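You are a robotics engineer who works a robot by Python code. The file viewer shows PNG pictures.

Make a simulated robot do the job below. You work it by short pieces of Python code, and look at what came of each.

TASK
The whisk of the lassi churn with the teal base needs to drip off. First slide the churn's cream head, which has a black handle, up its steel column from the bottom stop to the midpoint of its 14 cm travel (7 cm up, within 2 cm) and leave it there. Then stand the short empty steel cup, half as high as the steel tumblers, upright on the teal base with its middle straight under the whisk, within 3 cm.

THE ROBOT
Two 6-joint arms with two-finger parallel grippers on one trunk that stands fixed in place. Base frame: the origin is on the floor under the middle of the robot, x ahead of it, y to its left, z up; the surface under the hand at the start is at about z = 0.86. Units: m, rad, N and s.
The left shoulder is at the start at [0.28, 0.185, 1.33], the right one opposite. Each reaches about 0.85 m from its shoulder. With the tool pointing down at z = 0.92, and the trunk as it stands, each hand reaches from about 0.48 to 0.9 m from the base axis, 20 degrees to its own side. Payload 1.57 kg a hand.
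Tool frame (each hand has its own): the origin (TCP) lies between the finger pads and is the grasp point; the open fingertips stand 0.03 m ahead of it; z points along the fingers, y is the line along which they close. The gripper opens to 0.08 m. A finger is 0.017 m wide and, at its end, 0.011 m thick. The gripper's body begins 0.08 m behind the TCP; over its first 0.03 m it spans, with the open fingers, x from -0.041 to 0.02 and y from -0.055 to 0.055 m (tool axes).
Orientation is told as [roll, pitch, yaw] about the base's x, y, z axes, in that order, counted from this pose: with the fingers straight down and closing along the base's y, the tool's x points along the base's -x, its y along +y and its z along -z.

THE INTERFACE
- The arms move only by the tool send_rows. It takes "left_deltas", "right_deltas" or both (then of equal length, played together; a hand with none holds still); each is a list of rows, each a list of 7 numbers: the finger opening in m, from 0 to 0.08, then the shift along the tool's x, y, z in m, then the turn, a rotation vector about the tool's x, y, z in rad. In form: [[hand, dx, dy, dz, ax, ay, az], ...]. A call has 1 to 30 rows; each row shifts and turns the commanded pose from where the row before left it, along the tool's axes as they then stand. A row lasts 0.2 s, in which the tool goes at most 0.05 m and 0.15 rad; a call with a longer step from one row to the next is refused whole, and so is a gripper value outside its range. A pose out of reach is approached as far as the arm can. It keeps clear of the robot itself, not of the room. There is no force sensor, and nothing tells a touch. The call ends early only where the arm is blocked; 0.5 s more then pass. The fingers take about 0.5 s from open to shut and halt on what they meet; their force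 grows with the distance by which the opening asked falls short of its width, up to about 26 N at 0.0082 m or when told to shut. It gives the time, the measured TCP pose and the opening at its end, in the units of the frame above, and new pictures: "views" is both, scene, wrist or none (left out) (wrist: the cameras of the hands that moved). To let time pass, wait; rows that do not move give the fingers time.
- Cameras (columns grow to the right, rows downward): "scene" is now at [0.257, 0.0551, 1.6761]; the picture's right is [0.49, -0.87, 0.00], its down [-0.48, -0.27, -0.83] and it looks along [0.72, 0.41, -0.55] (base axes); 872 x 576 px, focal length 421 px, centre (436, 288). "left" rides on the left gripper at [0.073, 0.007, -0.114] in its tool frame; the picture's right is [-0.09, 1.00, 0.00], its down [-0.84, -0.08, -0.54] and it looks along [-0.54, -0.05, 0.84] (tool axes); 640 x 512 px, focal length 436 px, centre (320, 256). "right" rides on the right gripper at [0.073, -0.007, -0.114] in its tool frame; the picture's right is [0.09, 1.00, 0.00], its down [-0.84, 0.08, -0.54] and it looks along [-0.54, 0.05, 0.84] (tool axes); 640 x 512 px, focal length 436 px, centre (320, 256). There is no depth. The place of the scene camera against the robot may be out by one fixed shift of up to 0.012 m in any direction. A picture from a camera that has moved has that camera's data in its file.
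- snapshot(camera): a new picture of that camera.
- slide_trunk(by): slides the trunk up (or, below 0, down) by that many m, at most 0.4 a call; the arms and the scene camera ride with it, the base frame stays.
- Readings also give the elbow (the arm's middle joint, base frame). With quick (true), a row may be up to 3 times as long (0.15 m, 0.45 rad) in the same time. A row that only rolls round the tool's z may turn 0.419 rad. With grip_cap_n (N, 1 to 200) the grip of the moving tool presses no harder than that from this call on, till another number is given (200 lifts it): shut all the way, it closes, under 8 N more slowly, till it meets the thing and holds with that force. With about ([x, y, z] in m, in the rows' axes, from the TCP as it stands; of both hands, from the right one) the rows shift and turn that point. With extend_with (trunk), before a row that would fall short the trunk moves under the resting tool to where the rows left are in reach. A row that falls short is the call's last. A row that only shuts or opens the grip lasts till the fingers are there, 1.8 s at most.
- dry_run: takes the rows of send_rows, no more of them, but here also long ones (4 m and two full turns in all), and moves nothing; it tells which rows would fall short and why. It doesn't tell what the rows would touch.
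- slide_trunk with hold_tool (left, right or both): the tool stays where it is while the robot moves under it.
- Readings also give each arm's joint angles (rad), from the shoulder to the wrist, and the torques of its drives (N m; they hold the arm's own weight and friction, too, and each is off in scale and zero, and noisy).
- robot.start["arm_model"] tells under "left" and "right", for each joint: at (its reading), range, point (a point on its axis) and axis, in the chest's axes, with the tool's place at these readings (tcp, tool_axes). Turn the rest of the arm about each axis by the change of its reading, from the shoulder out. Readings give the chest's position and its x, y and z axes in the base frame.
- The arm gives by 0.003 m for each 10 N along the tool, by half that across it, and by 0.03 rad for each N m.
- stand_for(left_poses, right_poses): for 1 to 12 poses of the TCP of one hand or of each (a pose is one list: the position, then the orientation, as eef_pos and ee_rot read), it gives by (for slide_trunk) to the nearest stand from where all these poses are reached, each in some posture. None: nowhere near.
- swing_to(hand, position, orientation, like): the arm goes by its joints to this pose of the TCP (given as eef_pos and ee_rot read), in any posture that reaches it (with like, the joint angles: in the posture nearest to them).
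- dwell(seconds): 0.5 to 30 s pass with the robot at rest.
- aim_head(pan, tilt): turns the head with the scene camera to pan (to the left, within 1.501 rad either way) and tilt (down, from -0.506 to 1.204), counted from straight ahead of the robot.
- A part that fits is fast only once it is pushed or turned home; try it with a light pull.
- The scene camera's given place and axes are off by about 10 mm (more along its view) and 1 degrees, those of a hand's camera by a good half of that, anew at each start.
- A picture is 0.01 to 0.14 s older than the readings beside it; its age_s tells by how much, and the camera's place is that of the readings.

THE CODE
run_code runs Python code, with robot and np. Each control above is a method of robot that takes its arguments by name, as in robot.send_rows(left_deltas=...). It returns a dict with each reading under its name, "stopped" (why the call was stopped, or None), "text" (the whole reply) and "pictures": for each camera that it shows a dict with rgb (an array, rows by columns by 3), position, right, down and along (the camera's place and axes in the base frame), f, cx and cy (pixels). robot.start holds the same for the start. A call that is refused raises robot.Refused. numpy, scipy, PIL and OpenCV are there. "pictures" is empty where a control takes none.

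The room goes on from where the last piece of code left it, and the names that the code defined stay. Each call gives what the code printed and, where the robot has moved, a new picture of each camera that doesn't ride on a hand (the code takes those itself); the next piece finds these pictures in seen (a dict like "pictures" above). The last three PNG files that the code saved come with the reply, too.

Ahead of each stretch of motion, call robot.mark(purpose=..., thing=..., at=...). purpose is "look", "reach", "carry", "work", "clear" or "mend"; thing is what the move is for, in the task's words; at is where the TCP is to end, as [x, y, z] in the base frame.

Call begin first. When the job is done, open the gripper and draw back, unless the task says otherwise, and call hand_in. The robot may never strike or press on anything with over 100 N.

Request:
begin()

```text
The code runs in /workdir/runs/start0.
clock: 0.0
left_eef_pos: [0.4476, 0.3697, 1.403]
left_ee_rot: [0.0, 0.001, 0.002]
left_gripper_width: 0.0802
left_joint angles: [0.833, -0.234, 0.0, 2.026, 0.0, 1.349, -0.833]
left_joint torques: [0.05, -4.0, -0.08, -5.42, -0.01, 0.03, 0.01]
left_elbow: [0.2516, 0.1554, 1.6579]
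right_eef_pos: [0.5979, -0.1163, 1.4149]
right_ee_rot: [0.0, 0.0, 0.0]
right_gripper_width: 0.0798
right_joint angles: [-0.211, -0.012, 0.0, 1.766, 0.0, 1.388, 0.211]
right_joint torques: [-0.62, -7.64, 0.05, -7.35, -0.04, 0.0, 0.01]
right_elbow: [0.3096, -0.179, 1.6596]
trunk travel left (down, up): [-0.925, 0.065]
chest position: [0.2795, 0.0006, 1.3298]
chest axes: [[1.0, 0.0, -0.0001], [0.0, 1.0, 0.0], [0.0001, 0.0, 1.0]]
head pan, tilt: [0.518, 0.585]
at 0 s; pictures: scene
```

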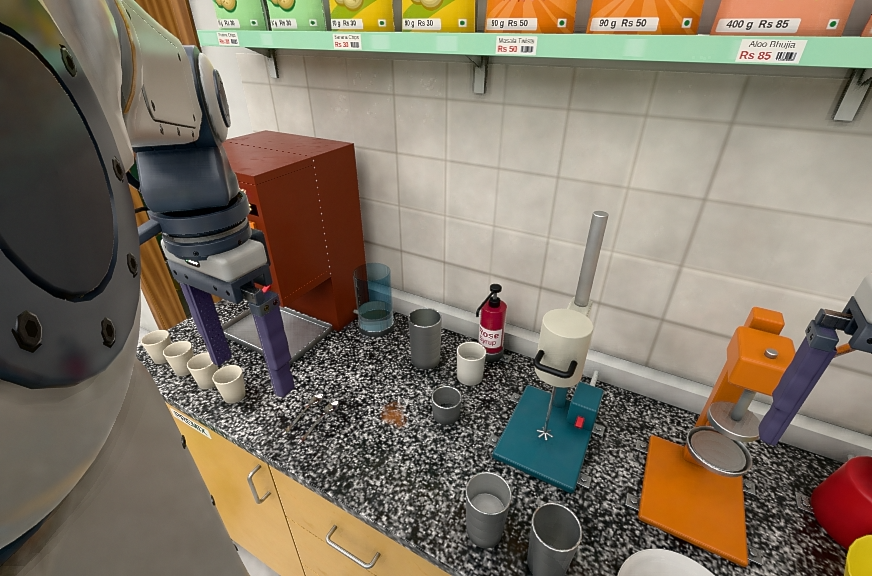

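```python
from PIL import Image
import json
s=robot.start
print(s.keys())
p=s['pictures']['scene']
for k,v in p.items():
    if k!='rgb': print(k,v)
print(s['arm_model'])
im=Image.fromarray(p['rgb']); im.save('s0.png')
im.crop((390,190,660,576)).resize((1080,1544),Image.LANCZOS).save('s0c.png')
l=robot.snapshot(camera='left'); r=robot.snapshot(camera='right')
print(l.keys())
Image.fromarray(l['pictures']['left']['rgb']).save('l0.png')
Image.fromarray(r['pictures']['right']['rgb']).save('r0.png')
```

```text
dict_keys(['stopped', 'text', 'clock', 'left_eef_pos', 'left_ee_rot', 'left_gripper_width', 'left_joint angles', 'left_joint torques', 'left_elbow', 'right_eef_pos', 'right_ee_rot', 'right_gripper_width', 'right_joint angles', 'right_joint torques', 'right_elbow', 'trunk travel left (down, up)', 'chest position', 'chest axes', 'head pan, tilt', 'pictures', 'arm_model'])
position [0.257  0.0551 1.6761]
right [ 0.4948 -0.869   0.    ]
down [-0.4802 -0.2734 -0.8334]
along [ 0.7243  0.4124 -0.5526]
f 421.1
cx 436.0
cy 288.0
age_s 0.038
{'left': {'at': [0.83217, -0.23387, 0.0, 2.0258, 0.0, 1.34949, -0.83235], 'range': [[-1.95477, 1.95477], [-0.31416, 2.70526], [0.0, 0.0], [0.03491, 2.56563], [-2.86234, 2.86234], [-2.00713, 2.00713], [-3.00197, 3.00197]], 'point': [[-0.0001, 0.185, -0.0999], [-0.0001, 0.185, 0.0001], [-0.0155, 0.1681, 0.096], [-0.0281, 0.1542, 0.328], [0.0383, 0.2272, 0.3422], [0.1685, 0.3702, 0.2987], [0.1685, 0.3702, 0.2287]], 'axis': [[-0.0001, 0.0, 1.0], [-0.7394, 0.6732, 0.0], [0.0, 0.0, 0.0], [-0.7394, 0.6732, 0.0], [-0.6569, -0.7214, 0.2192], [-0.7394, 0.6733, 0.0], [-0.0002, -0.0002, 1.0]], 'slides': [False, False, False, False, False, False, False], 'tcp': [0.1686, 0.3702, 0.0737], 'tool_axes': [[-1.0, 0.0002, -0.0002], [0.0002, 1.0, 0.0002], [0.0002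, 0.0002, -1.0]]}, 'right': {'at': [-0.21118, -0.01152, 0.0, 1.7661, -0.00017, 1.38684, 0.21066], 'range': [[-1.95477, 1.95477], [-0.31416, 2.70526], [0.0, 0.0], [0.03491, 2.56563], [-2.86234, 2.86234], [-2.00713, 2.00713], [-3.00197, 3.00197]], 'point': [[-0.0001, -0.185, -0.0999], [-0.0001, -0.185, 0.0001], [-0.0012, -0.1853, 0.0987], [0.0309, -0.1784, 0.3291], [0.1269, -0.1578, 0.347], [0.3174, -0.117, 0.3108], [0.3174, -0.117, 0.2408]], 'axis': [[0.0001, 0.0, -1.0], [-0.2096, 0.9778, 0.0], [0.0, 0.0, 0.0], [-0.2096, 0.9778, 0.0], [0.9613, 0.206, -0.1827], [-0.2096, 0.9778, -0.0001], [0.0003, 0.0, -1.0]], 'slides': [False, False, False, False, False, False, False], 'tcp': [0.3174, -0.117, 0.0858], 'tool_axes': [[-1.0, -0.0004, -0.0003], [-0.0004, 1.0, 0.0], [0.0003, 0.0, -1.0]]}}
dict_keys(['stopped', 'text', 'taken', 'pictures'])
at 0 s; pictures: s0c.png, l0.png, r0.png
```

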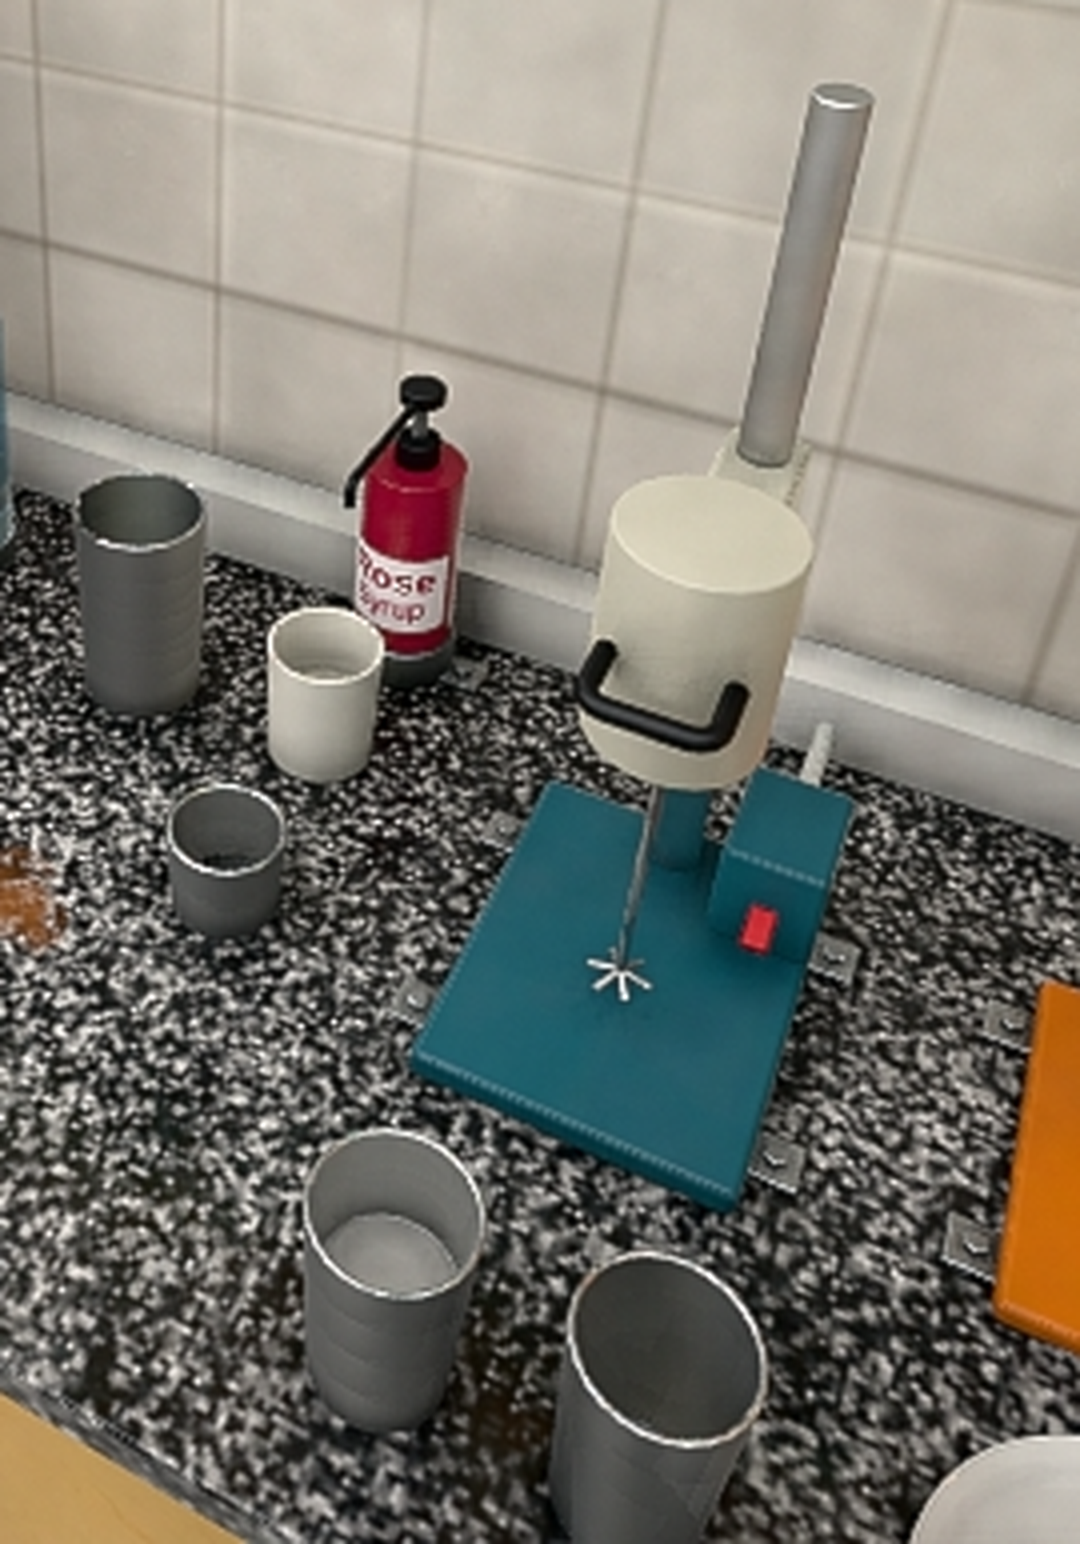

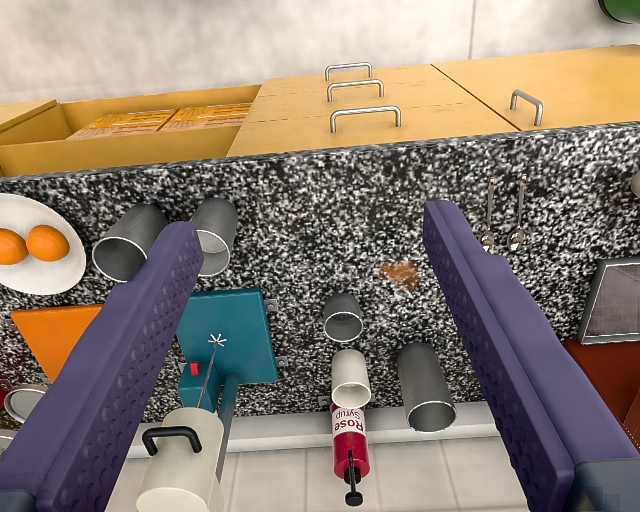

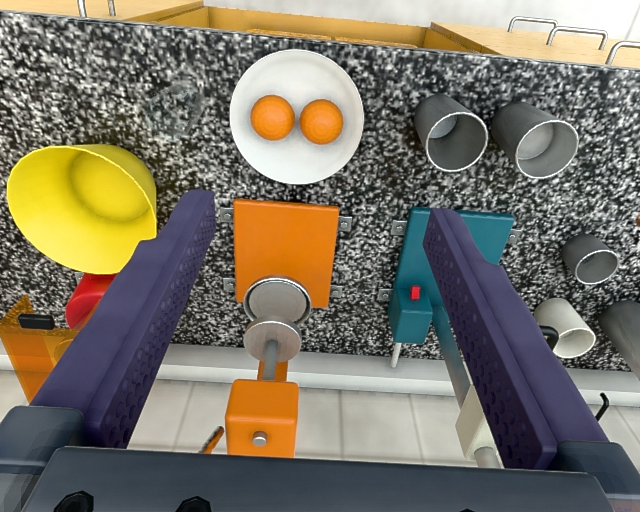

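```python
P0={'scene':p,'left':l['pictures']['left'],'right':r['pictures']['right']}
for n,q in P0.items():
    print(n,{k:v for k,v in q.items() if k!='rgb'})
from PIL import ImageDraw
def crop(q,box,sc,name,grid=10):
    im=Image.fromarray(q['rgb']).crop(box)
    im=im.resize((im.width*sc,im.height*sc),Image.BICUBIC)
    d=ImageDraw.Draw(im)
    for u in range((box[0]//grid+1)*grid,box[2],grid):
        x=(u-box[0]+.5)*sc
        d.line([(x,0),(x,8)],fill=(255,255,0)); 
        if u%(2*grid)==0: d.text((x-8,10),str(u),fill=(255,255,0))
    for v in range((box[1]//grid+1)*grid,box[3],grid):
        y=(v-box[1]+.5)*sc
        d.line([(0,y),(8,y)],fill=(255,255,0))
        if v%(2*grid)==0: d.text((10,y-5),str(v),fill=(255,255,0))
    im.save(name); return im
crop(P0['scene'],(480,290,620,500),6,'a.png')
crop(P0['left'],(120,270,300,512),6,'b.png')
crop(P0['right'],(380,80,640,380),5,'c.png')
```

```text
scene {'position': array([0.257 , 0.0551, 1.6761]), 'right': array([ 0.4948, -0.869 ,  0.    ]), 'down': array([-0.4802, -0.2734, -0.8334]), 'along': array([ 0.7243,  0.4124, -0.5526]), 'f': 421.1, 'cx': 436.0, 'cy': 288.0, 'age_s': 0.038}
left {'position': array([0.3765, 0.3781, 1.5159]), 'right': array([ 9.240e-02,  9.957e-01, -6.000e-04]), 'down': array([ 0.8368, -0.0773,  0.542 ]), 'along': array([ 0.5396, -0.0506, -0.8404]), 'f': 436.3, 'cx': 320.0, 'cy': 256.0, 'age_s': 0.037}
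right {'position': array([ 0.5241, -0.123 ,  1.5292]), 'right': array([-0.0924,  0.9957, -0.0022]), 'down': array([0.837 , 0.0789, 0.5414]), 'along': array([ 0.5393,  0.0482, -0.8407]), 'f': 436.3, 'cx': 320.0, 'cy': 256.0, 'age_s': 0.026}
at 0 s; pictures: a.png, b.png, c.png
```

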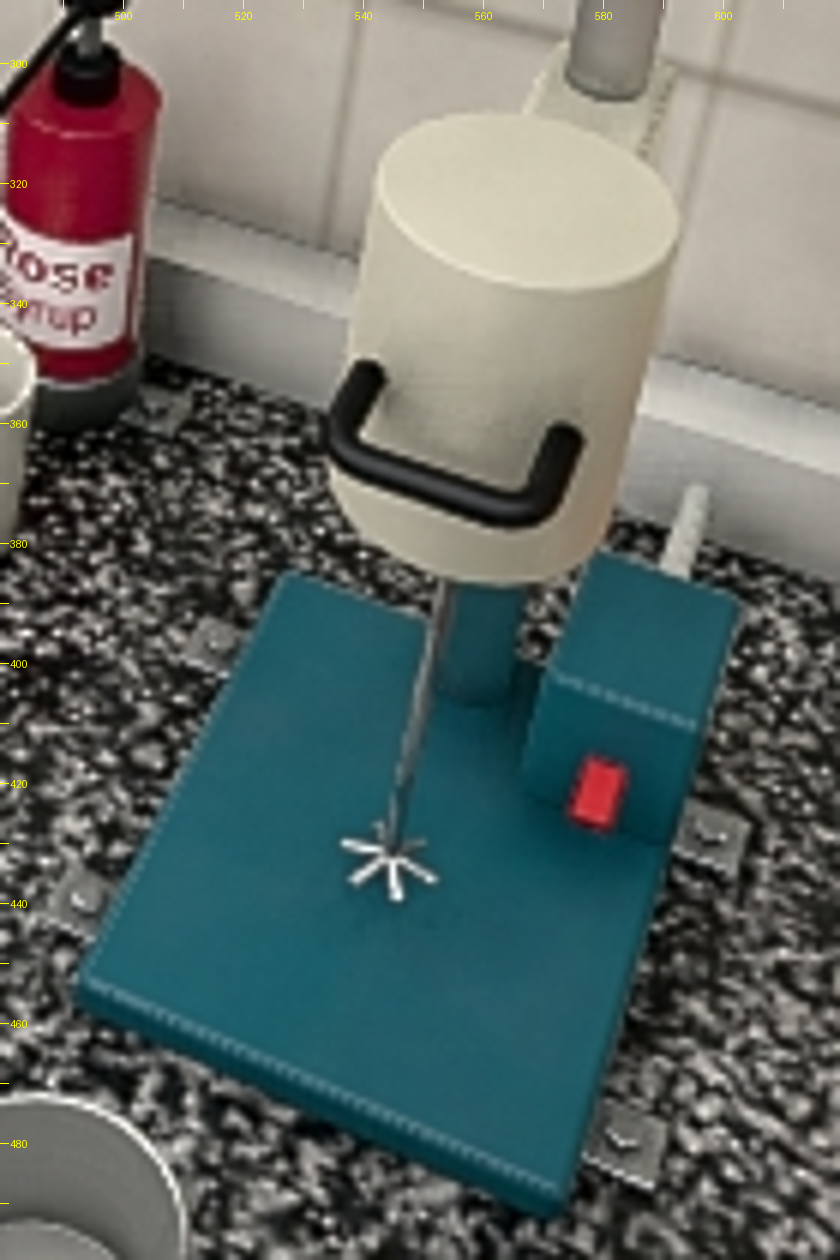

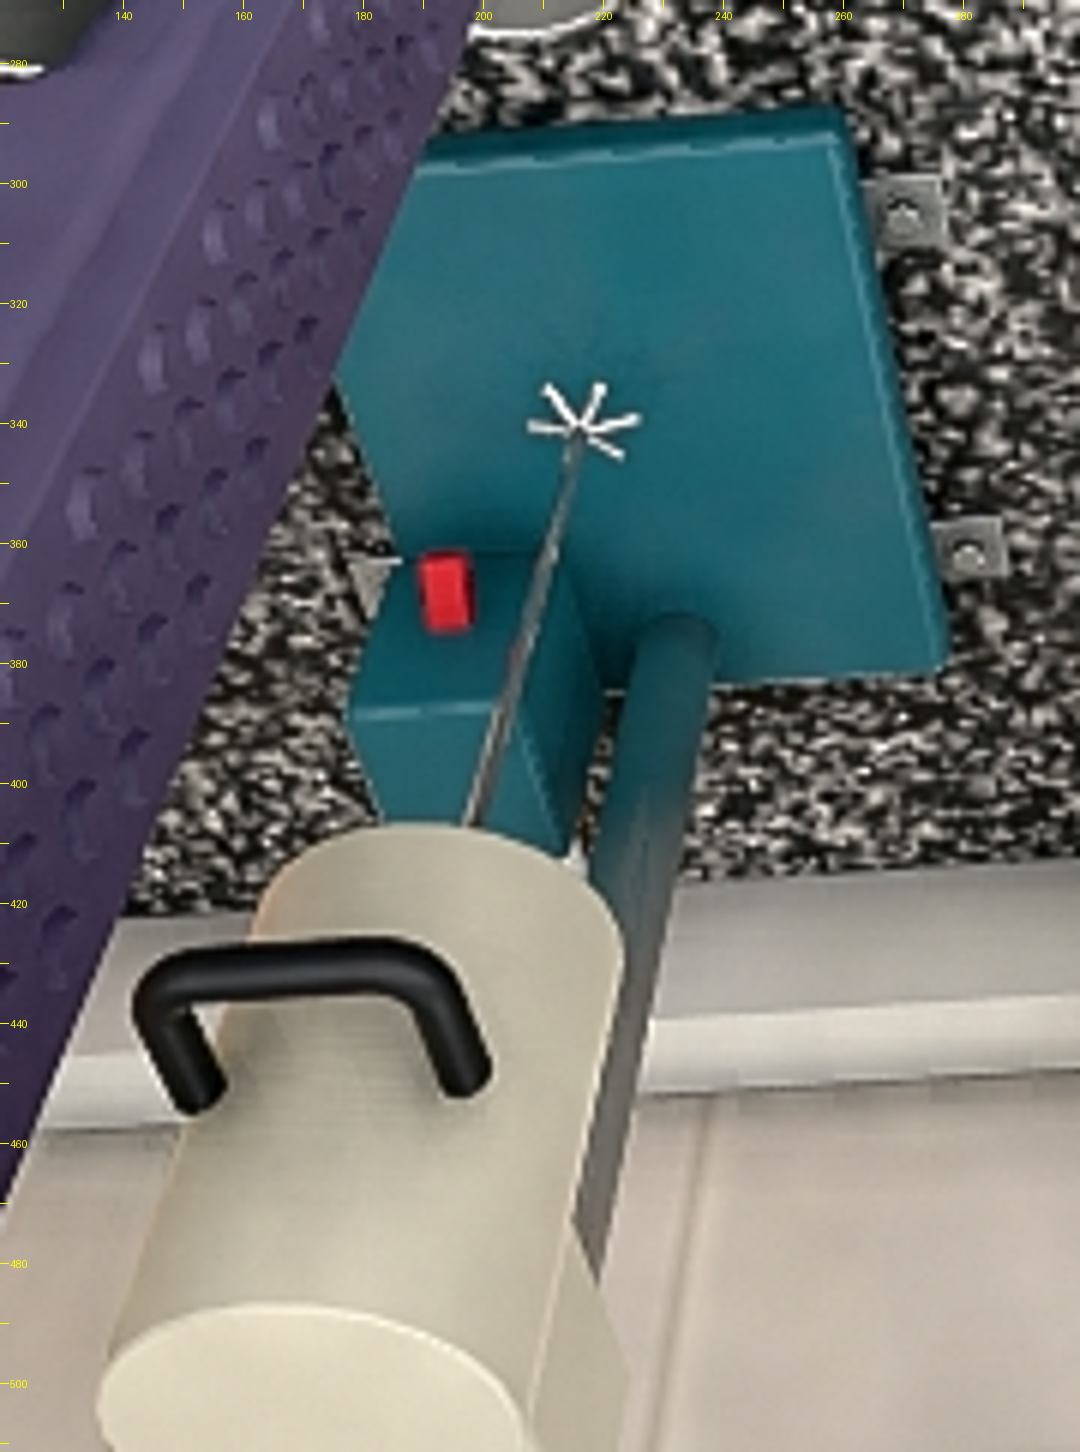

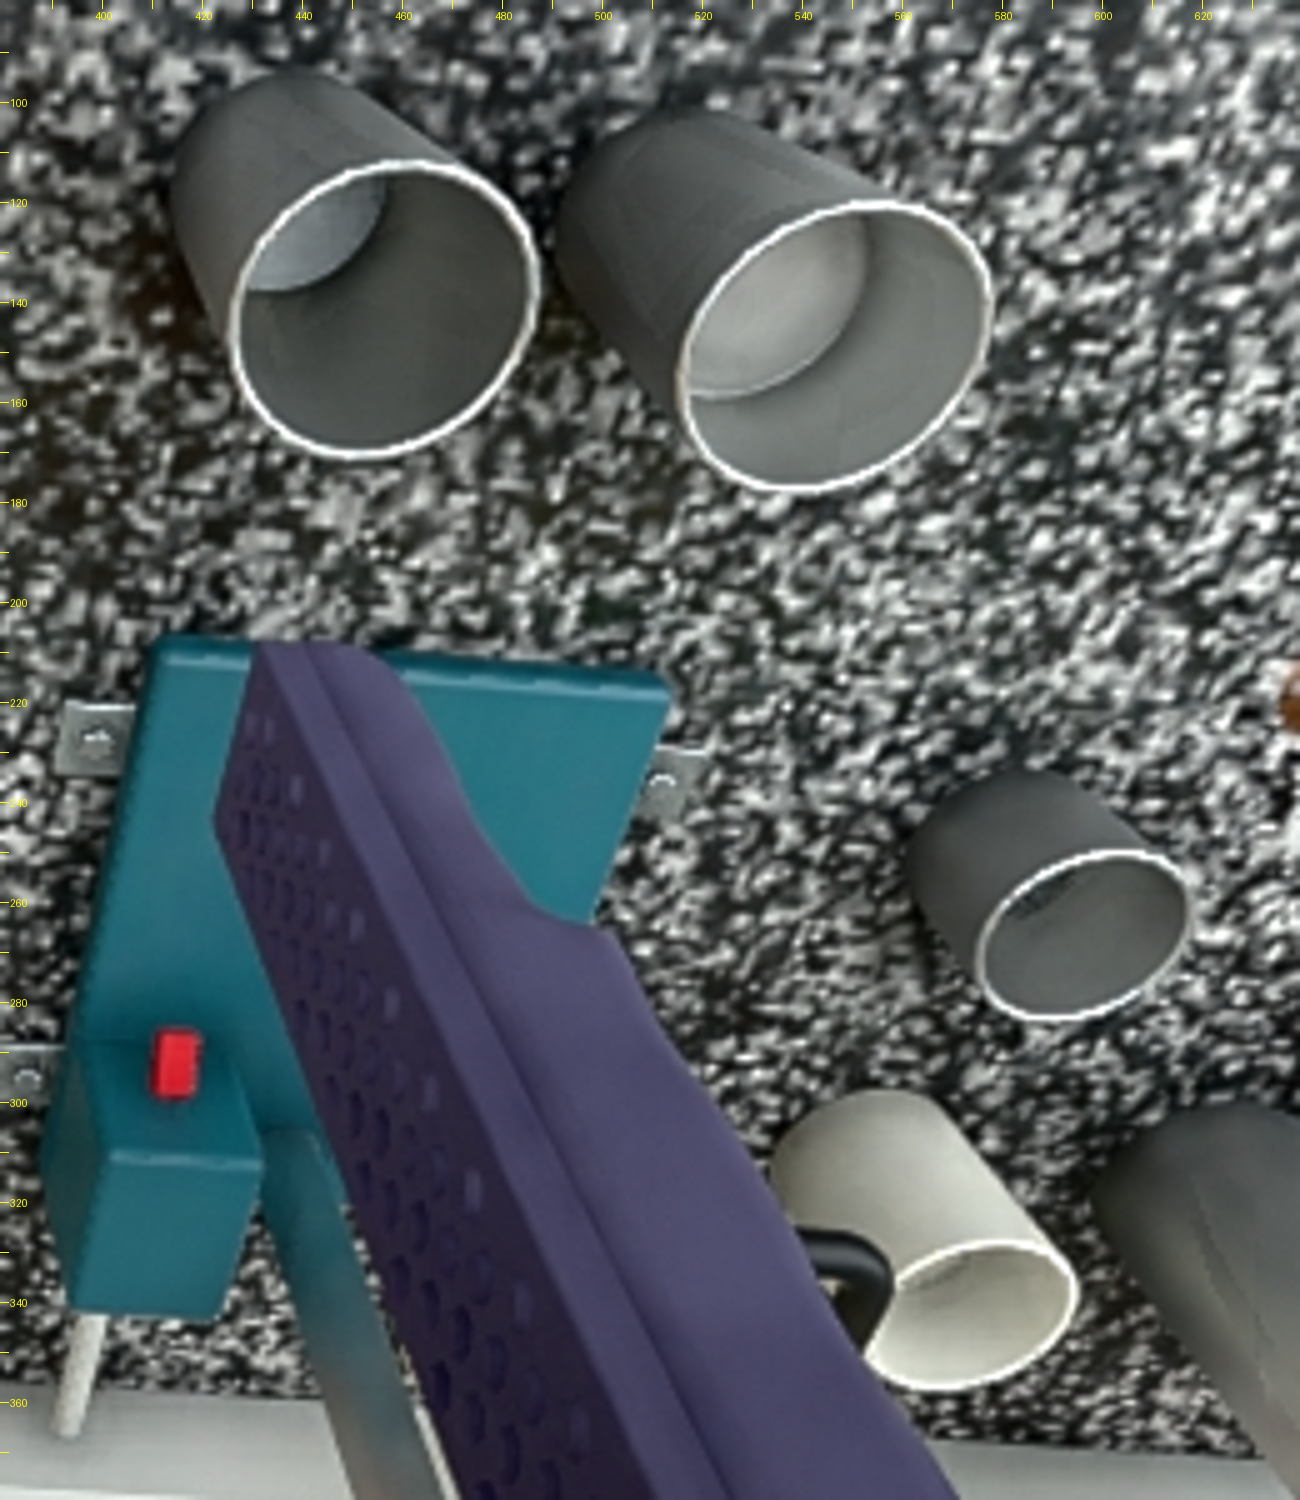

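```python
from scipy.optimize import least_squares
from scipy.spatial.transform import Rotation as Rot
def ray(q,u,v):
    d=q['along']+q['right']*(u-q['cx'])/q['f']+q['down']*(v-q['cy'])/q['f']
    return np.array(q['position']),d/np.linalg.norm(d)
def proj(q,X):
    d=np.asarray(X)-q['position']
    z=d@q['along']
    return np.stack([q['cx']+q['f']*(d@q['right'])/z,q['cy']+q['f']*(d@q['down'])/z],-1)
def tri(obs):
    A=np.zeros((3,3));b=np.zeros(3)
    for q,uv in obs:
        o,d=ray(q,*uv);M=np.eye(3)-np.outer(d,d);A+=M;b+=M@o
    X=np.linalg.solve(A,b)
    return X,[np.round(proj(q,X)-uv,1) for q,uv in obs]
def onz(q,u,v,z):
    o,d=ray(q,u,v);return o+d*(z-o[2])/d[2]
A_=lambda x,y:('scene',np.array([480+x/6-.5,290+y/6-.5]))
B_=lambda x,y:('left',np.array([120+x/6-.5,270+y/6-.5]))
C_=lambda x,y:('right',np.array([380+x/5-.5,80+y/5-.5]))
F={'whisk':[A_(392,860),B_(582,428)],
'switch':[A_(598,795),B_(446,592),C_(176,1064)],
'baseFL':[A_(85,978),B_(835,137),C_(668,690)],
'baseFR':[A_(560,1195),C_(160,657)],
'baseBL':[A_(287,575),B_(942,665)],
'scFL':[A_(82,897),B_(903,212),C_(662,782)],
'scBL':[A_(215,643),B_(968,552)],
'scFR':[A_(622,1140),C_(97,738)],
'scBR':[A_(708,838),C_(27,1078)],
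'boxFL':[A_(553,675),B_(497,705),C_(260,1163)],
'boxFR':[A_(697,722),B_(352,715),C_(110,1155)],
'hL':[A_(368,372),B_(468,1078)],
'hR':[A_(565,438),B_(203,1093)],
'hcL':[A_(342,445),B_(415,965)],
'hcR':[A_(530,508),B_(160,985)],
}
for k,o in F.items():
    X,res=tri([(P0[n],uv) for n,uv in o]);print(k,X.round(4),res)
crop(P0['scene'],(400,290,520,440),8,'a.png')
crop(P0['left'],(300,280,470,450),7,'b.png')
crop(P0['scene'],(450,455,600,576),8,'c.png')
```

```text
whisk [0.8872 0.1421 0.9364] [array([ 1.5, -9.3]), array([ -2.1, -10.8])]
switch [0.9633 0.0824 0.9274] [array([ 3.3, -9.3]), array([-0.5, -9.2]), array([ 1.1, -2.7])]
baseFL [0.8265 0.2249 0.8865] [array([ 3.9, -9.5]), array([-0.6, -9.9]), array([ 0.7, -2.3])]
baseFR [0.8466 0.0608 0.8397] [array([-1.4, -5.9]), array([-3. , -5.7])]
baseBL [1.0198 0.2267 0.9156] [array([ 0.8, -8.3]), array([ -2.7, -10.3])]
scFL [0.864  0.2397 0.8785] [array([ 4.4, -8.9]), array([-0. , -9.2]), array([ 1.3, -2.8])]
scBL [0.9785 0.2408 0.9067] [array([ 1.1, -8.4]), array([ -2.6, -10.3])]
scFR [0.8838 0.0467 0.8329] [array([-1.3, -5.9]), array([-2.8, -5.7])]
scBR [1.0327 0.0474 0.8376] [array([-0.6, -5.8]), array([-2.2, -6.4])]
boxFL [0.9722 0.1068 0.9673] [array([ 4.1, -8.5]), array([-0. , -9.3]), array([ 2. , -2.6])]
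boxFR [0.9795 0.0575 0.9617] [array([ 3.2, -8.3]), array([-0.4, -8.9]), array([ 1.4, -1.9])]
hL [0.8501 0.1754 1.1766] [array([ 0.5, -8.5]), array([ -2.5, -12.5])]
hR [0.8534 0.1171 1.1745] [array([ 0.6, -8.8]), array([ -2. , -12.4])]
hcL [0.8183 0.172  1.1733] [array([ 0.8, -8.1]), array([ -2.1, -11.8])]
hcR [0.8207 0.1179 1.1728] [array([ 0.8, -8.4]), array([ -1.8, -11.7])]
at 0 s; pictures: a.png, b.png, c.png
```

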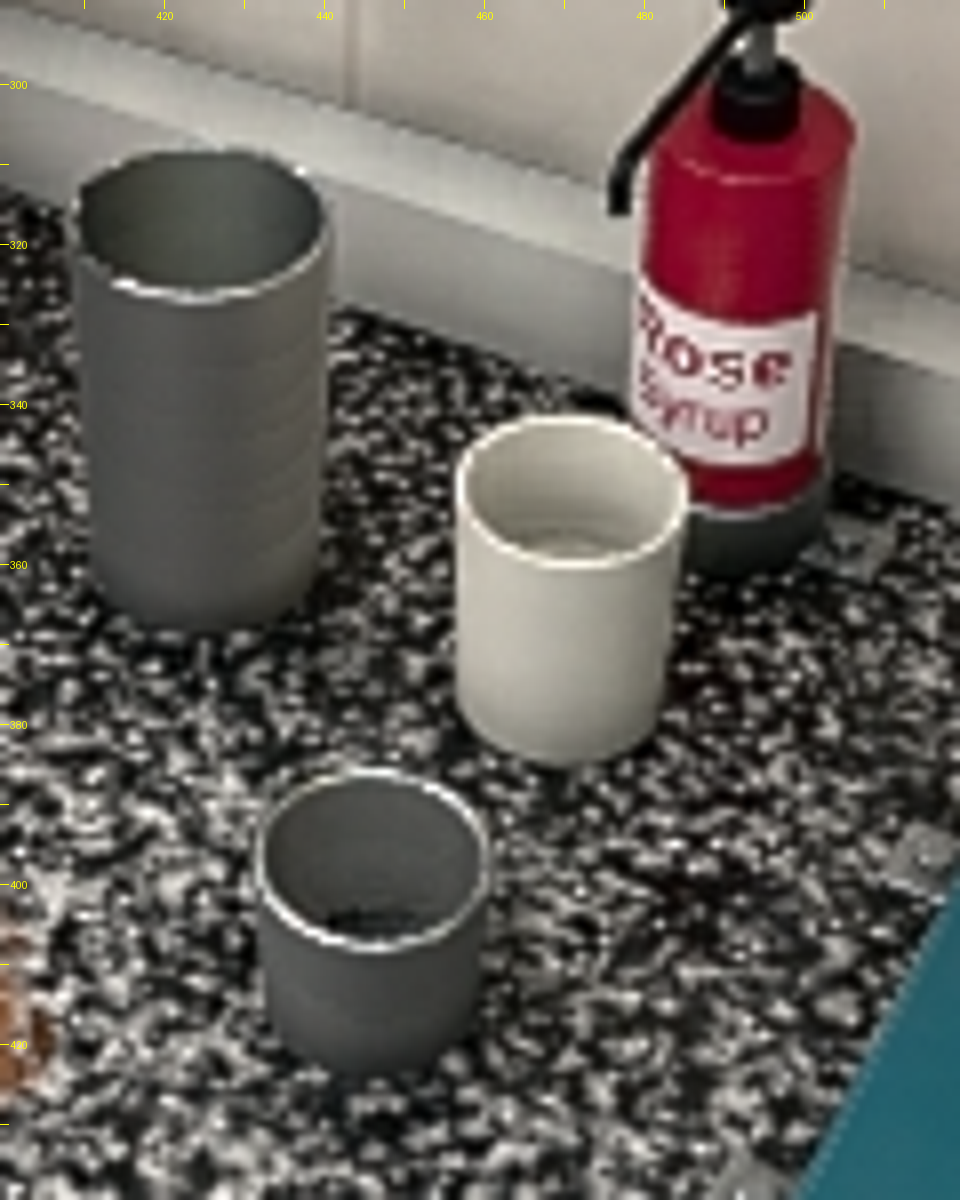

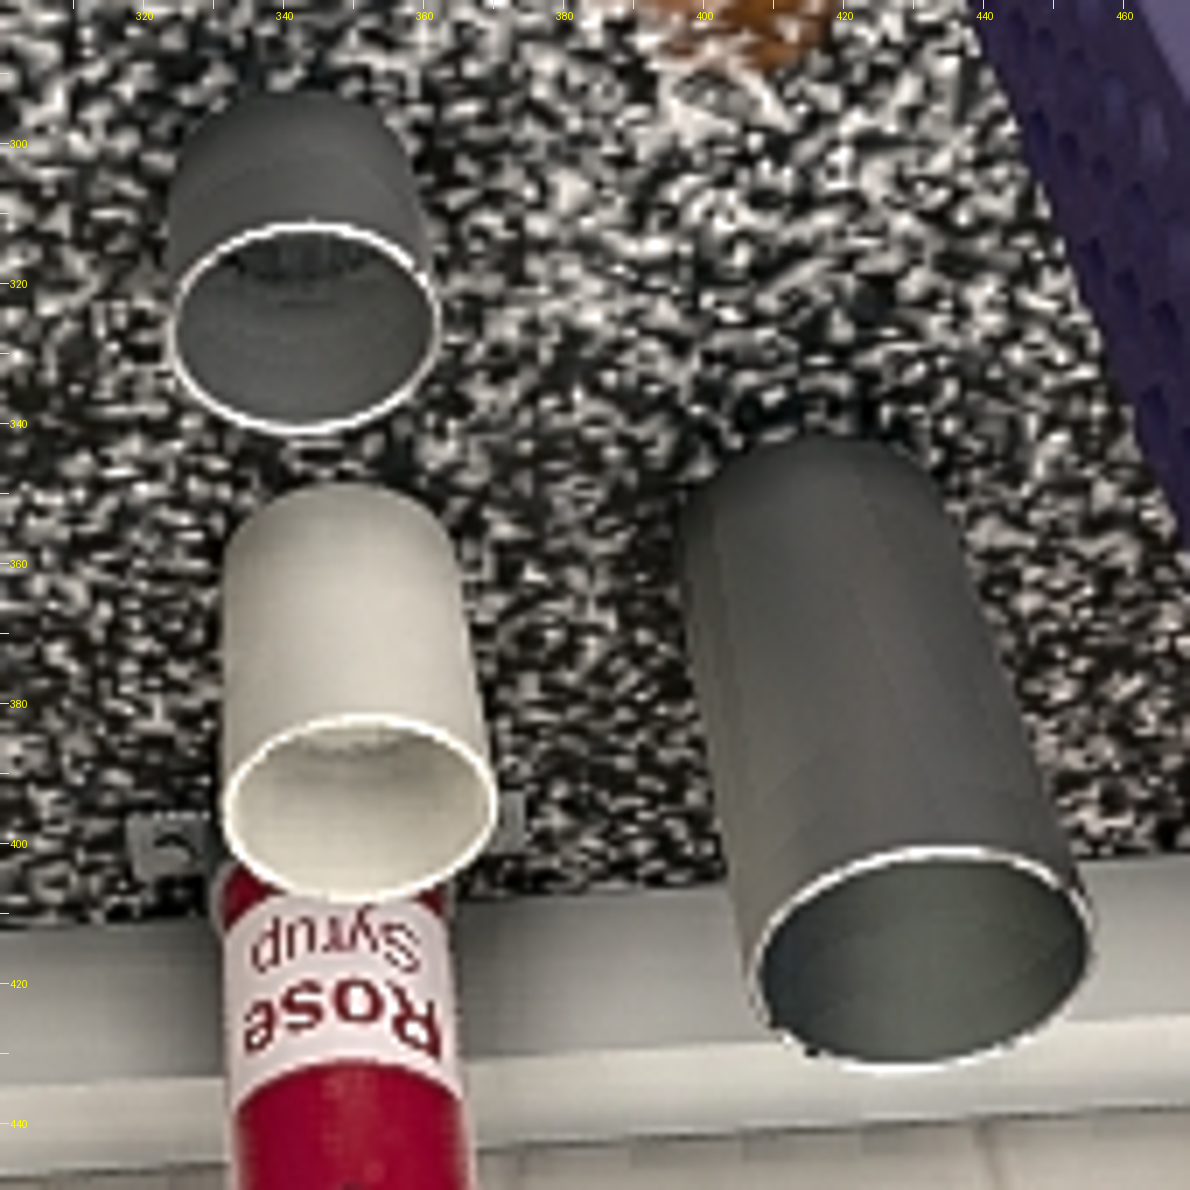

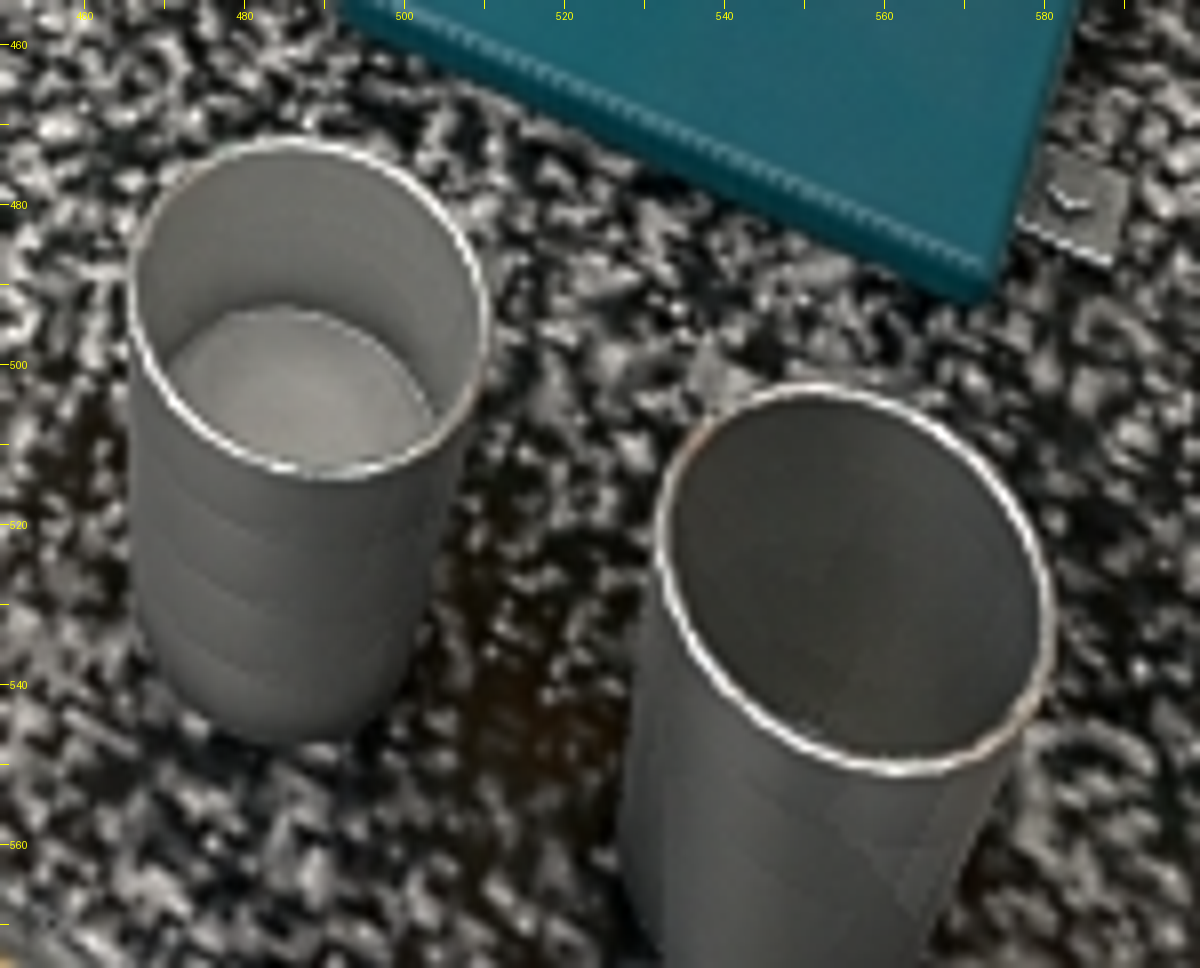

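```python
import cv2
def ortho(q,z,x0=0.5,x1=1.15,y0=-0.5,y1=0.85,res=0.001):
    xs=np.arange(x1,x0,-res);ys=np.arange(y1,y0,-res)
    X,Y=np.meshgrid(xs,ys,indexing='ij')
    uv=proj(q,np.stack([X,Y,np.full_like(X,z)],-1)).astype(np.float32)
    return cv2.remap(q['rgb'],uv[...,0],uv[...,1],cv2.INTER_CUBIC),xs,ys
O={n:ortho(q,0.86)[0] for n,q in P0.items()}
_,xs,ys=ortho(p,0.86)
Image.fromarray(np.vstack([O['scene'],O['left'],O['right']])).save('a.png')
```

```text
at 0 s; pictures: a.png
```

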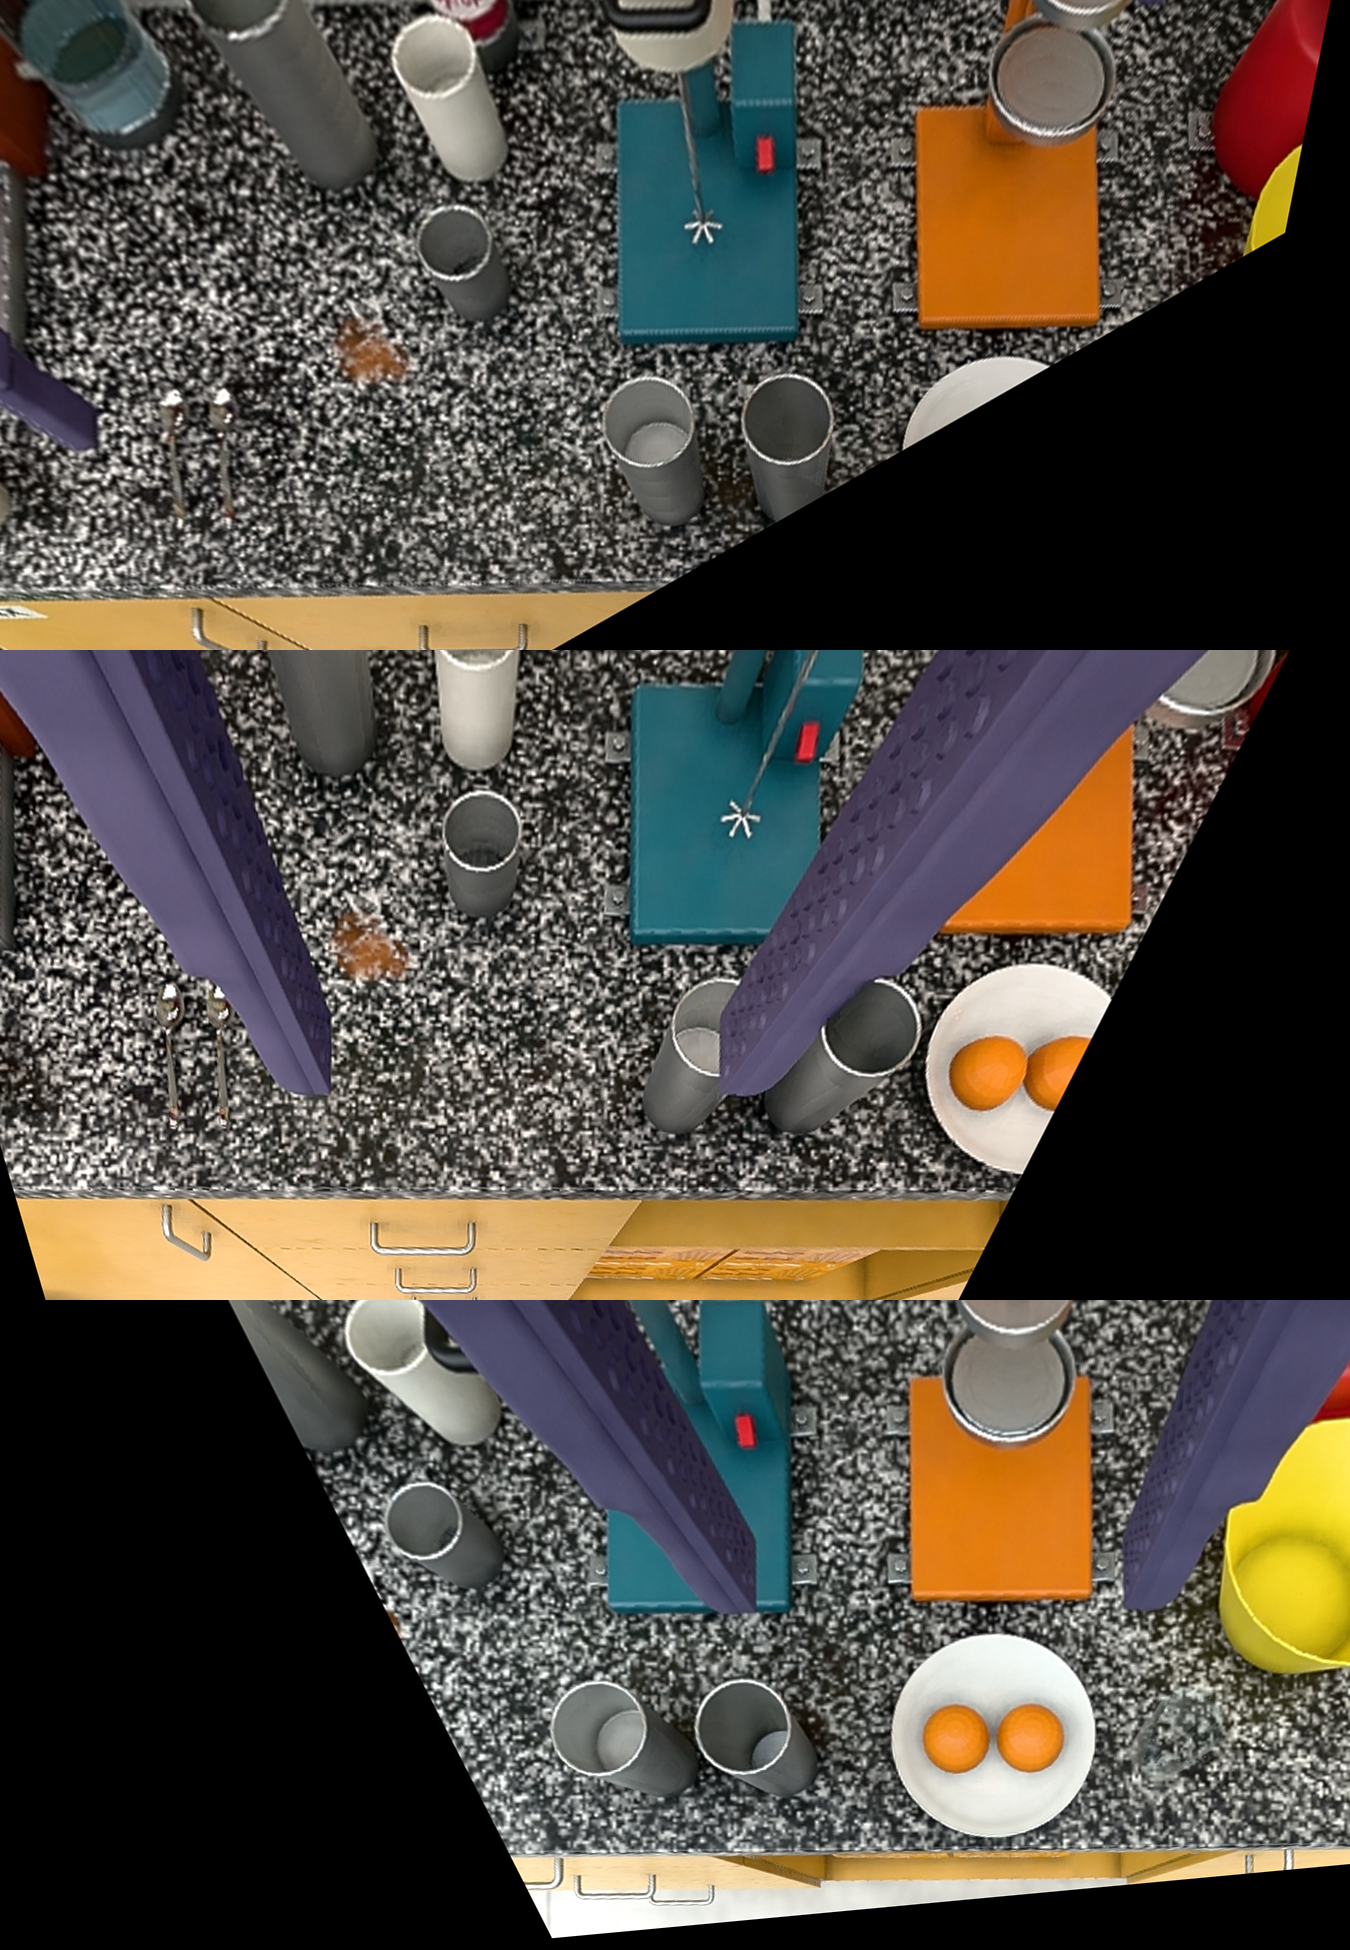

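```python
def gmask(rgb):
    a=rgb.astype(np.float32);g=a.mean(2)
    hp=g-cv2.GaussianBlur(g,(0,0),6)
    return hp
def match_plane(qa,qb,z,srch=75,h=20,step=25,thr=0.6,**kw):
    Oa,xs,ys=ortho(qa,z,**kw);Ob,_,_=ortho(qb,z,**kw)
    ga=cv2.GaussianBlur(gmask(Oa),(0,0),1.0);gb=cv2.GaussianBlur(gmask(Ob),(0,0),1.0)
    out=[]
    H,W=ga.shape
    for i in range(h,H-h,step):
        for j in range(h,W-h,step):
            pa=Oa[i-h:i+h+1,j-h:j+h+1].astype(float)
            if (pa.max(2)==0).mean()>0.02: continue
            if (pa.max(2)-pa.min(2)).mean()>16: continue
            t=ga[i-h:i+h+1,j-h:j+h+1]
            loc=cv2.blur(np.abs(t),(13,13))
            if loc.min()<7: continue
            i0=max(0,i-h-srch);j0=max(0,j-h-srch)
            S=gb[i0:i+h+srch+1,j0:j+h+srch+1]
            c=cv2.matchTemplate(S,t,cv2.TM_CCOEFF_NORMED)
            a,b=np.unravel_index(c.argmax(),c.shape)
            if c[a,b]<thr or a==0 or b==0 or a==c.shape[0]-1 or b==c.shape[1]-1: continue
            da=0.5*(c[a-1,b]-c[a+1,b])/(c[a-1,b]-2*c[a,b]+c[a+1,b]);db=0.5*(c[a,b-1]-c[a,b+1])/(c[a,b-1]-2*c[a,b]+c[a,b+1])
            ii=i0+a+h+da;jj=j0+b+h+db
            Xa=np.array([xs[0]-i*0.001,ys[0]-j*0.001,z]);Xb=np.array([xs[0]-ii*0.001,ys[0]-jj*0.001,z])
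            out.append((proj(qa,Xa),proj(qb,Xb),Xa,Xb-Xa,c[a,b]))
    return out
M={}
for a,b in [('scene','left'),('scene','right'),('left','right')]:
    m=match_plane(P0[a],P0[b],0.86);M[a,b]=m
    D=np.array([x[3] for x in m]);print(a,b,len(m),np.median(D,0).round(4),D.std(0).round(4),np.mean([x[4] for x in m]))
def corr(q,c):
    # c: 3 shift, 3 rot in camera axes
    R=np.stack([q['right'],q['down'],q['along']],1)
    U,_,Vt=np.linalg.svd(R);R=U@Vt
    R2=R@Rot.from_rotvec(c[3:6]).as_matrix()
    o=dict(q);o['position']=q['position']+R@c[:3];o['right'],o['down'],o['along']=R2.T
    return o
def onzv(q,uv,z):
    uv=np.asarray(uv);d=q['along'][None]+q['right'][None]*((uv[:,0]-q['cx'])/q['f'])[:,None]+q['down'][None]*((uv[:,1]-q['cy'])/q['f'])[:,None]
    return q['position']+d*((z-q['position'][2])/d[:,2])[:,None]
names=['scene','left','right']
sig={'scene':np.array([.007,.007,.012,.012,.012,.012]),'left':np.array([.004,.004,.006,.007,.007,.007]),'right':np.array([.004,.004,.006,.007,.007,.007])}
def resid(x):
    Q={n:corr(P0[n],x[6*i:6*i+6]) for i,n in enumerate(names)}
    z=x[18];r=[]
    for (a,b),m in M.items():
        ua=np.array([k[0] for k in m]);ub=np.array([k[1] for k in m])
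        r.append(((proj(Q[b],onzv(Q[a],ua,z))-ub)/0.5).ravel())
    for k,o in F.items():
        X,_=tri([(Q[n],uv) for n,uv in o])
        for n,uv in o: r.append((proj(Q[n],X)-uv)/0.7)
    for i,n in enumerate(names): r.append(x[6*i:6*i+6]/sig[n])
    r.append([(z-0.86)/0.005])
    return np.concatenate(r)
x0=np.zeros(19);x0[18]=0.86
sol=least_squares(resid,x0,x_scale=0.01)
sol=least_squares(resid,sol.x,loss='soft_l1',f_scale=2,x_scale=0.01)
print(sol.x[:18].reshape(3,6).round(4),sol.x[18],np.median(np.abs(sol.fun)),np.percentile(np.abs(sol.fun),[90,99]))
C=np.linalg.inv(sol.jac.T@sol.jac);print(np.sqrt(np.diag(C)).round(4))
Q0={n:corr(P0[n],sol.x[6*i:6*i+6]) for i,n in enumerate(names)}
for k,o in F.items():
    X,res=tri([(Q0[n],uv) for n,uv in o]);print(k,X.round(4),res)
```

```text
scene left 317 [0.0515 0.0003 0.    ] [0.0119 0.0115 0.    ] 0.8907539
scene right 300 [0.0318 0.0057 0.    ] [0.0258 0.0313 0.    ] 0.94695616
left right 197 [-0.0163  0.0118  0.    ] [0.0307 0.0274 0.    ] 0.937997
[[ 0.0025 -0.0027  0.0139  0.0121  0.0077  0.0101]
 [ 0.0022 -0.0043  0.0022  0.0233  0.0046 -0.0003]
 [-0.0026  0.001  -0.0016  0.015   0.0049  0.0035]] 0.8628441246027295 0.7552295085722807 [ 50.04093716 110.93904388]
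[0.003  0.003  0.0046 0.001  0.0038 0.0026 0.0033 0.0031 0.004  0.0013
 0.0025 0.0038 0.0034 0.0031 0.0038 0.0012 0.0027 0.0038 0.0045]
whisk [0.9037 0.1447 0.9118] [array([ 0. , -0.2]), array([-0. , -0.2])]
switch [0.9694 0.0863 0.9107] [array([ 0.1, -0. ]), array([ 0. , -0.1]), array([0.1, 0.1])]
baseFL [0.8268 0.2305 0.8776] [array([-0.4,  0.6]), array([-0.4, -0.2]), array([0.1, 1.1])]
baseFR [0.8318 0.0599 0.8705] [array([0.1, 0.3]), array([0.2, 0.3])]
baseBL [1.0546 0.2308 0.876 ] [array([-0.,  0.]), array([0., 0.])]
scFL [0.865  0.2454 0.8684] [array([0.2, 0.9]), array([0.2, 0.3]), array([0.5, 0.5])]
scBL [1.0085 0.2458 0.8701] [array([-0. ,  0.2]), array([0. , 0.2])]
scFR [0.8676 0.0462 0.8635] [array([0.1, 0.2]), array([0.1, 0.2])]
scBR [1.0143 0.0465 0.8627] [array([-0.1, -0.4]), array([-0.2, -0.5])]
boxFL [0.979  0.1107 0.9511] [array([0.7, 0.4]), array([0.4, 0.1]), array([0.6, 0. ])]
boxFR [0.9866 0.0607 0.9446] [array([0.1, 0.8]), array([0. , 0.3]), array([0.3, 0.6])]
hL [0.8705 0.1761 1.1566] [array([ 0. , -0.3]), array([-0.1, -0.4])]
hR [0.871  0.1168 1.1559] [array([ 0. , -0.4]), array([-0.1, -0.5])]
hcL [0.8353 0.1731 1.1555] [array([-0.1,  0.4]), array([0.1, 0.5])]
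hcR [0.8354 0.1182 1.1562] [array([-0. ,  0.2]), array([0. , 0.3])]
at 0 s; pictures: none, as the robot has not moved
```

```python
z0=sol.x[18]
for a,b in list(M):
    m=match_plane(Q0[a],Q0[b],z0,srch=12,thr=0.75,h=16,step=20);M[a,b]=m
    D=np.array([x[3] for x in m]);print(a,b,len(m),np.median(D,0).round(4),D.std(0).round(4),np.mean([x[4] for x in m]))
def und(q,uv,k):
    c=np.array([q['cx'],q['cy']]);n=(np.asarray(uv)-c)/q['f']
    return c+q['f']*n*(1+k*(n**2).sum(-1,keepdims=True))
def resid(x,usek=True,usef=False):
    Q={n:corr(P0[n],x[6*i:6*i+6]) for i,n in enumerate(names)}
    K={n:x[19+i]*usek for i,n in enumerate(names)}
    for i,n in enumerate(names): Q[n]['f']=P0[n]['f']*(1+x[22+i]*usef)
    z=x[18];r=[]
    for (a,b),m in M.items():
        ua=und(Q[a],np.array([k[0] for k in m]),K[a]);ub=und(Q[b],np.array([k[1] for k in m]),K[b])
        r.append(((proj(Q[b],onzv(Q[a],ua,z))-ub)/0.3).ravel())
    for k,o in F.items():
        o=[(n,und(Q[n],uv,K[n])) for n,uv in o]
        X,_=tri([(Q[n],uv) for n,uv in o])
        for n,uv in o: r.append((proj(Q[n],X)-uv)/0.7)
    for i,n in enumerate(names): r.append(x[6*i:6*i+6]/sig[n])
    r.append([(z-0.86)/0.005]);r.append(x[19:22]/0.05);r.append(x[22:25]/0.02)
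    return np.concatenate(r)
for usek,usef in [(False,False),(True,False),(True,True)]:
    s2=least_squares(resid,np.r_[sol.x,np.zeros(6)],loss='soft_l1',f_scale=2,x_scale=0.01,args=(usek,usef))
    print(usek,usef,s2.cost,'\n',s2.x[:18].reshape(3,6).round(4),s2.x[18:].round(4),np.median(np.abs(s2.fun)),np.percentile(np.abs(s2.fun),[90,99]))
```

```text
scene left 520 [-0.      0.0001  0.    ] [0.0003 0.0005 0.    ] 0.94430834
scene right 305 [-0.0008 -0.0005  0.    ] [0.0012 0.0008 0.    ] 0.94961506
left right 206 [-0.0011 -0.0006  0.    ] [0.0011 0.0005 0.    ] 0.94594383
False False 78.66553309241444 
 [[ 0.0054 -0.0032  0.0108  0.0242  0.0082  0.003 ]
 [ 0.0008 -0.0036  0.0027  0.0075  0.0113 -0.0023]
 [-0.0003  0.0011 -0.0045 -0.0058 -0.0042  0.0048]] [0.8605 0.     0.     0.     0.     0.     0.    ] 0.11678103763604972 [0.3846439  1.02725161]
True False 66.78416980297712 
 [[ 0.0051 -0.0029  0.0109  0.0238  0.0083  0.0034]
 [ 0.0009 -0.0036  0.0027  0.0084  0.0111 -0.0021]
 [-0.0004  0.0011 -0.0044 -0.0046 -0.0033  0.0049]] [ 0.8607 -0.0011 -0.0009 -0.0018  0.      0.      0.    ] 0.0994980364790384 [0.3380554  0.92551767]
True True 61.94408021092356 
 [[ 0.0044 -0.003   0.0109  0.0242  0.0097  0.0023]
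 [ 0.0005 -0.0044  0.0019  0.007   0.0103 -0.0023]
 [-0.0004  0.0019 -0.0033 -0.0042 -0.0061  0.0045]] [ 8.607e-01 -1.000e-04 -2.000e-04  0.000e+00 -2.100e-03 -0.000e+00
 -4.600e-03] 0.08187081900985049 [0.32777577 0.99301765]
at 0 s; pictures: none, as the robot has not moved
```

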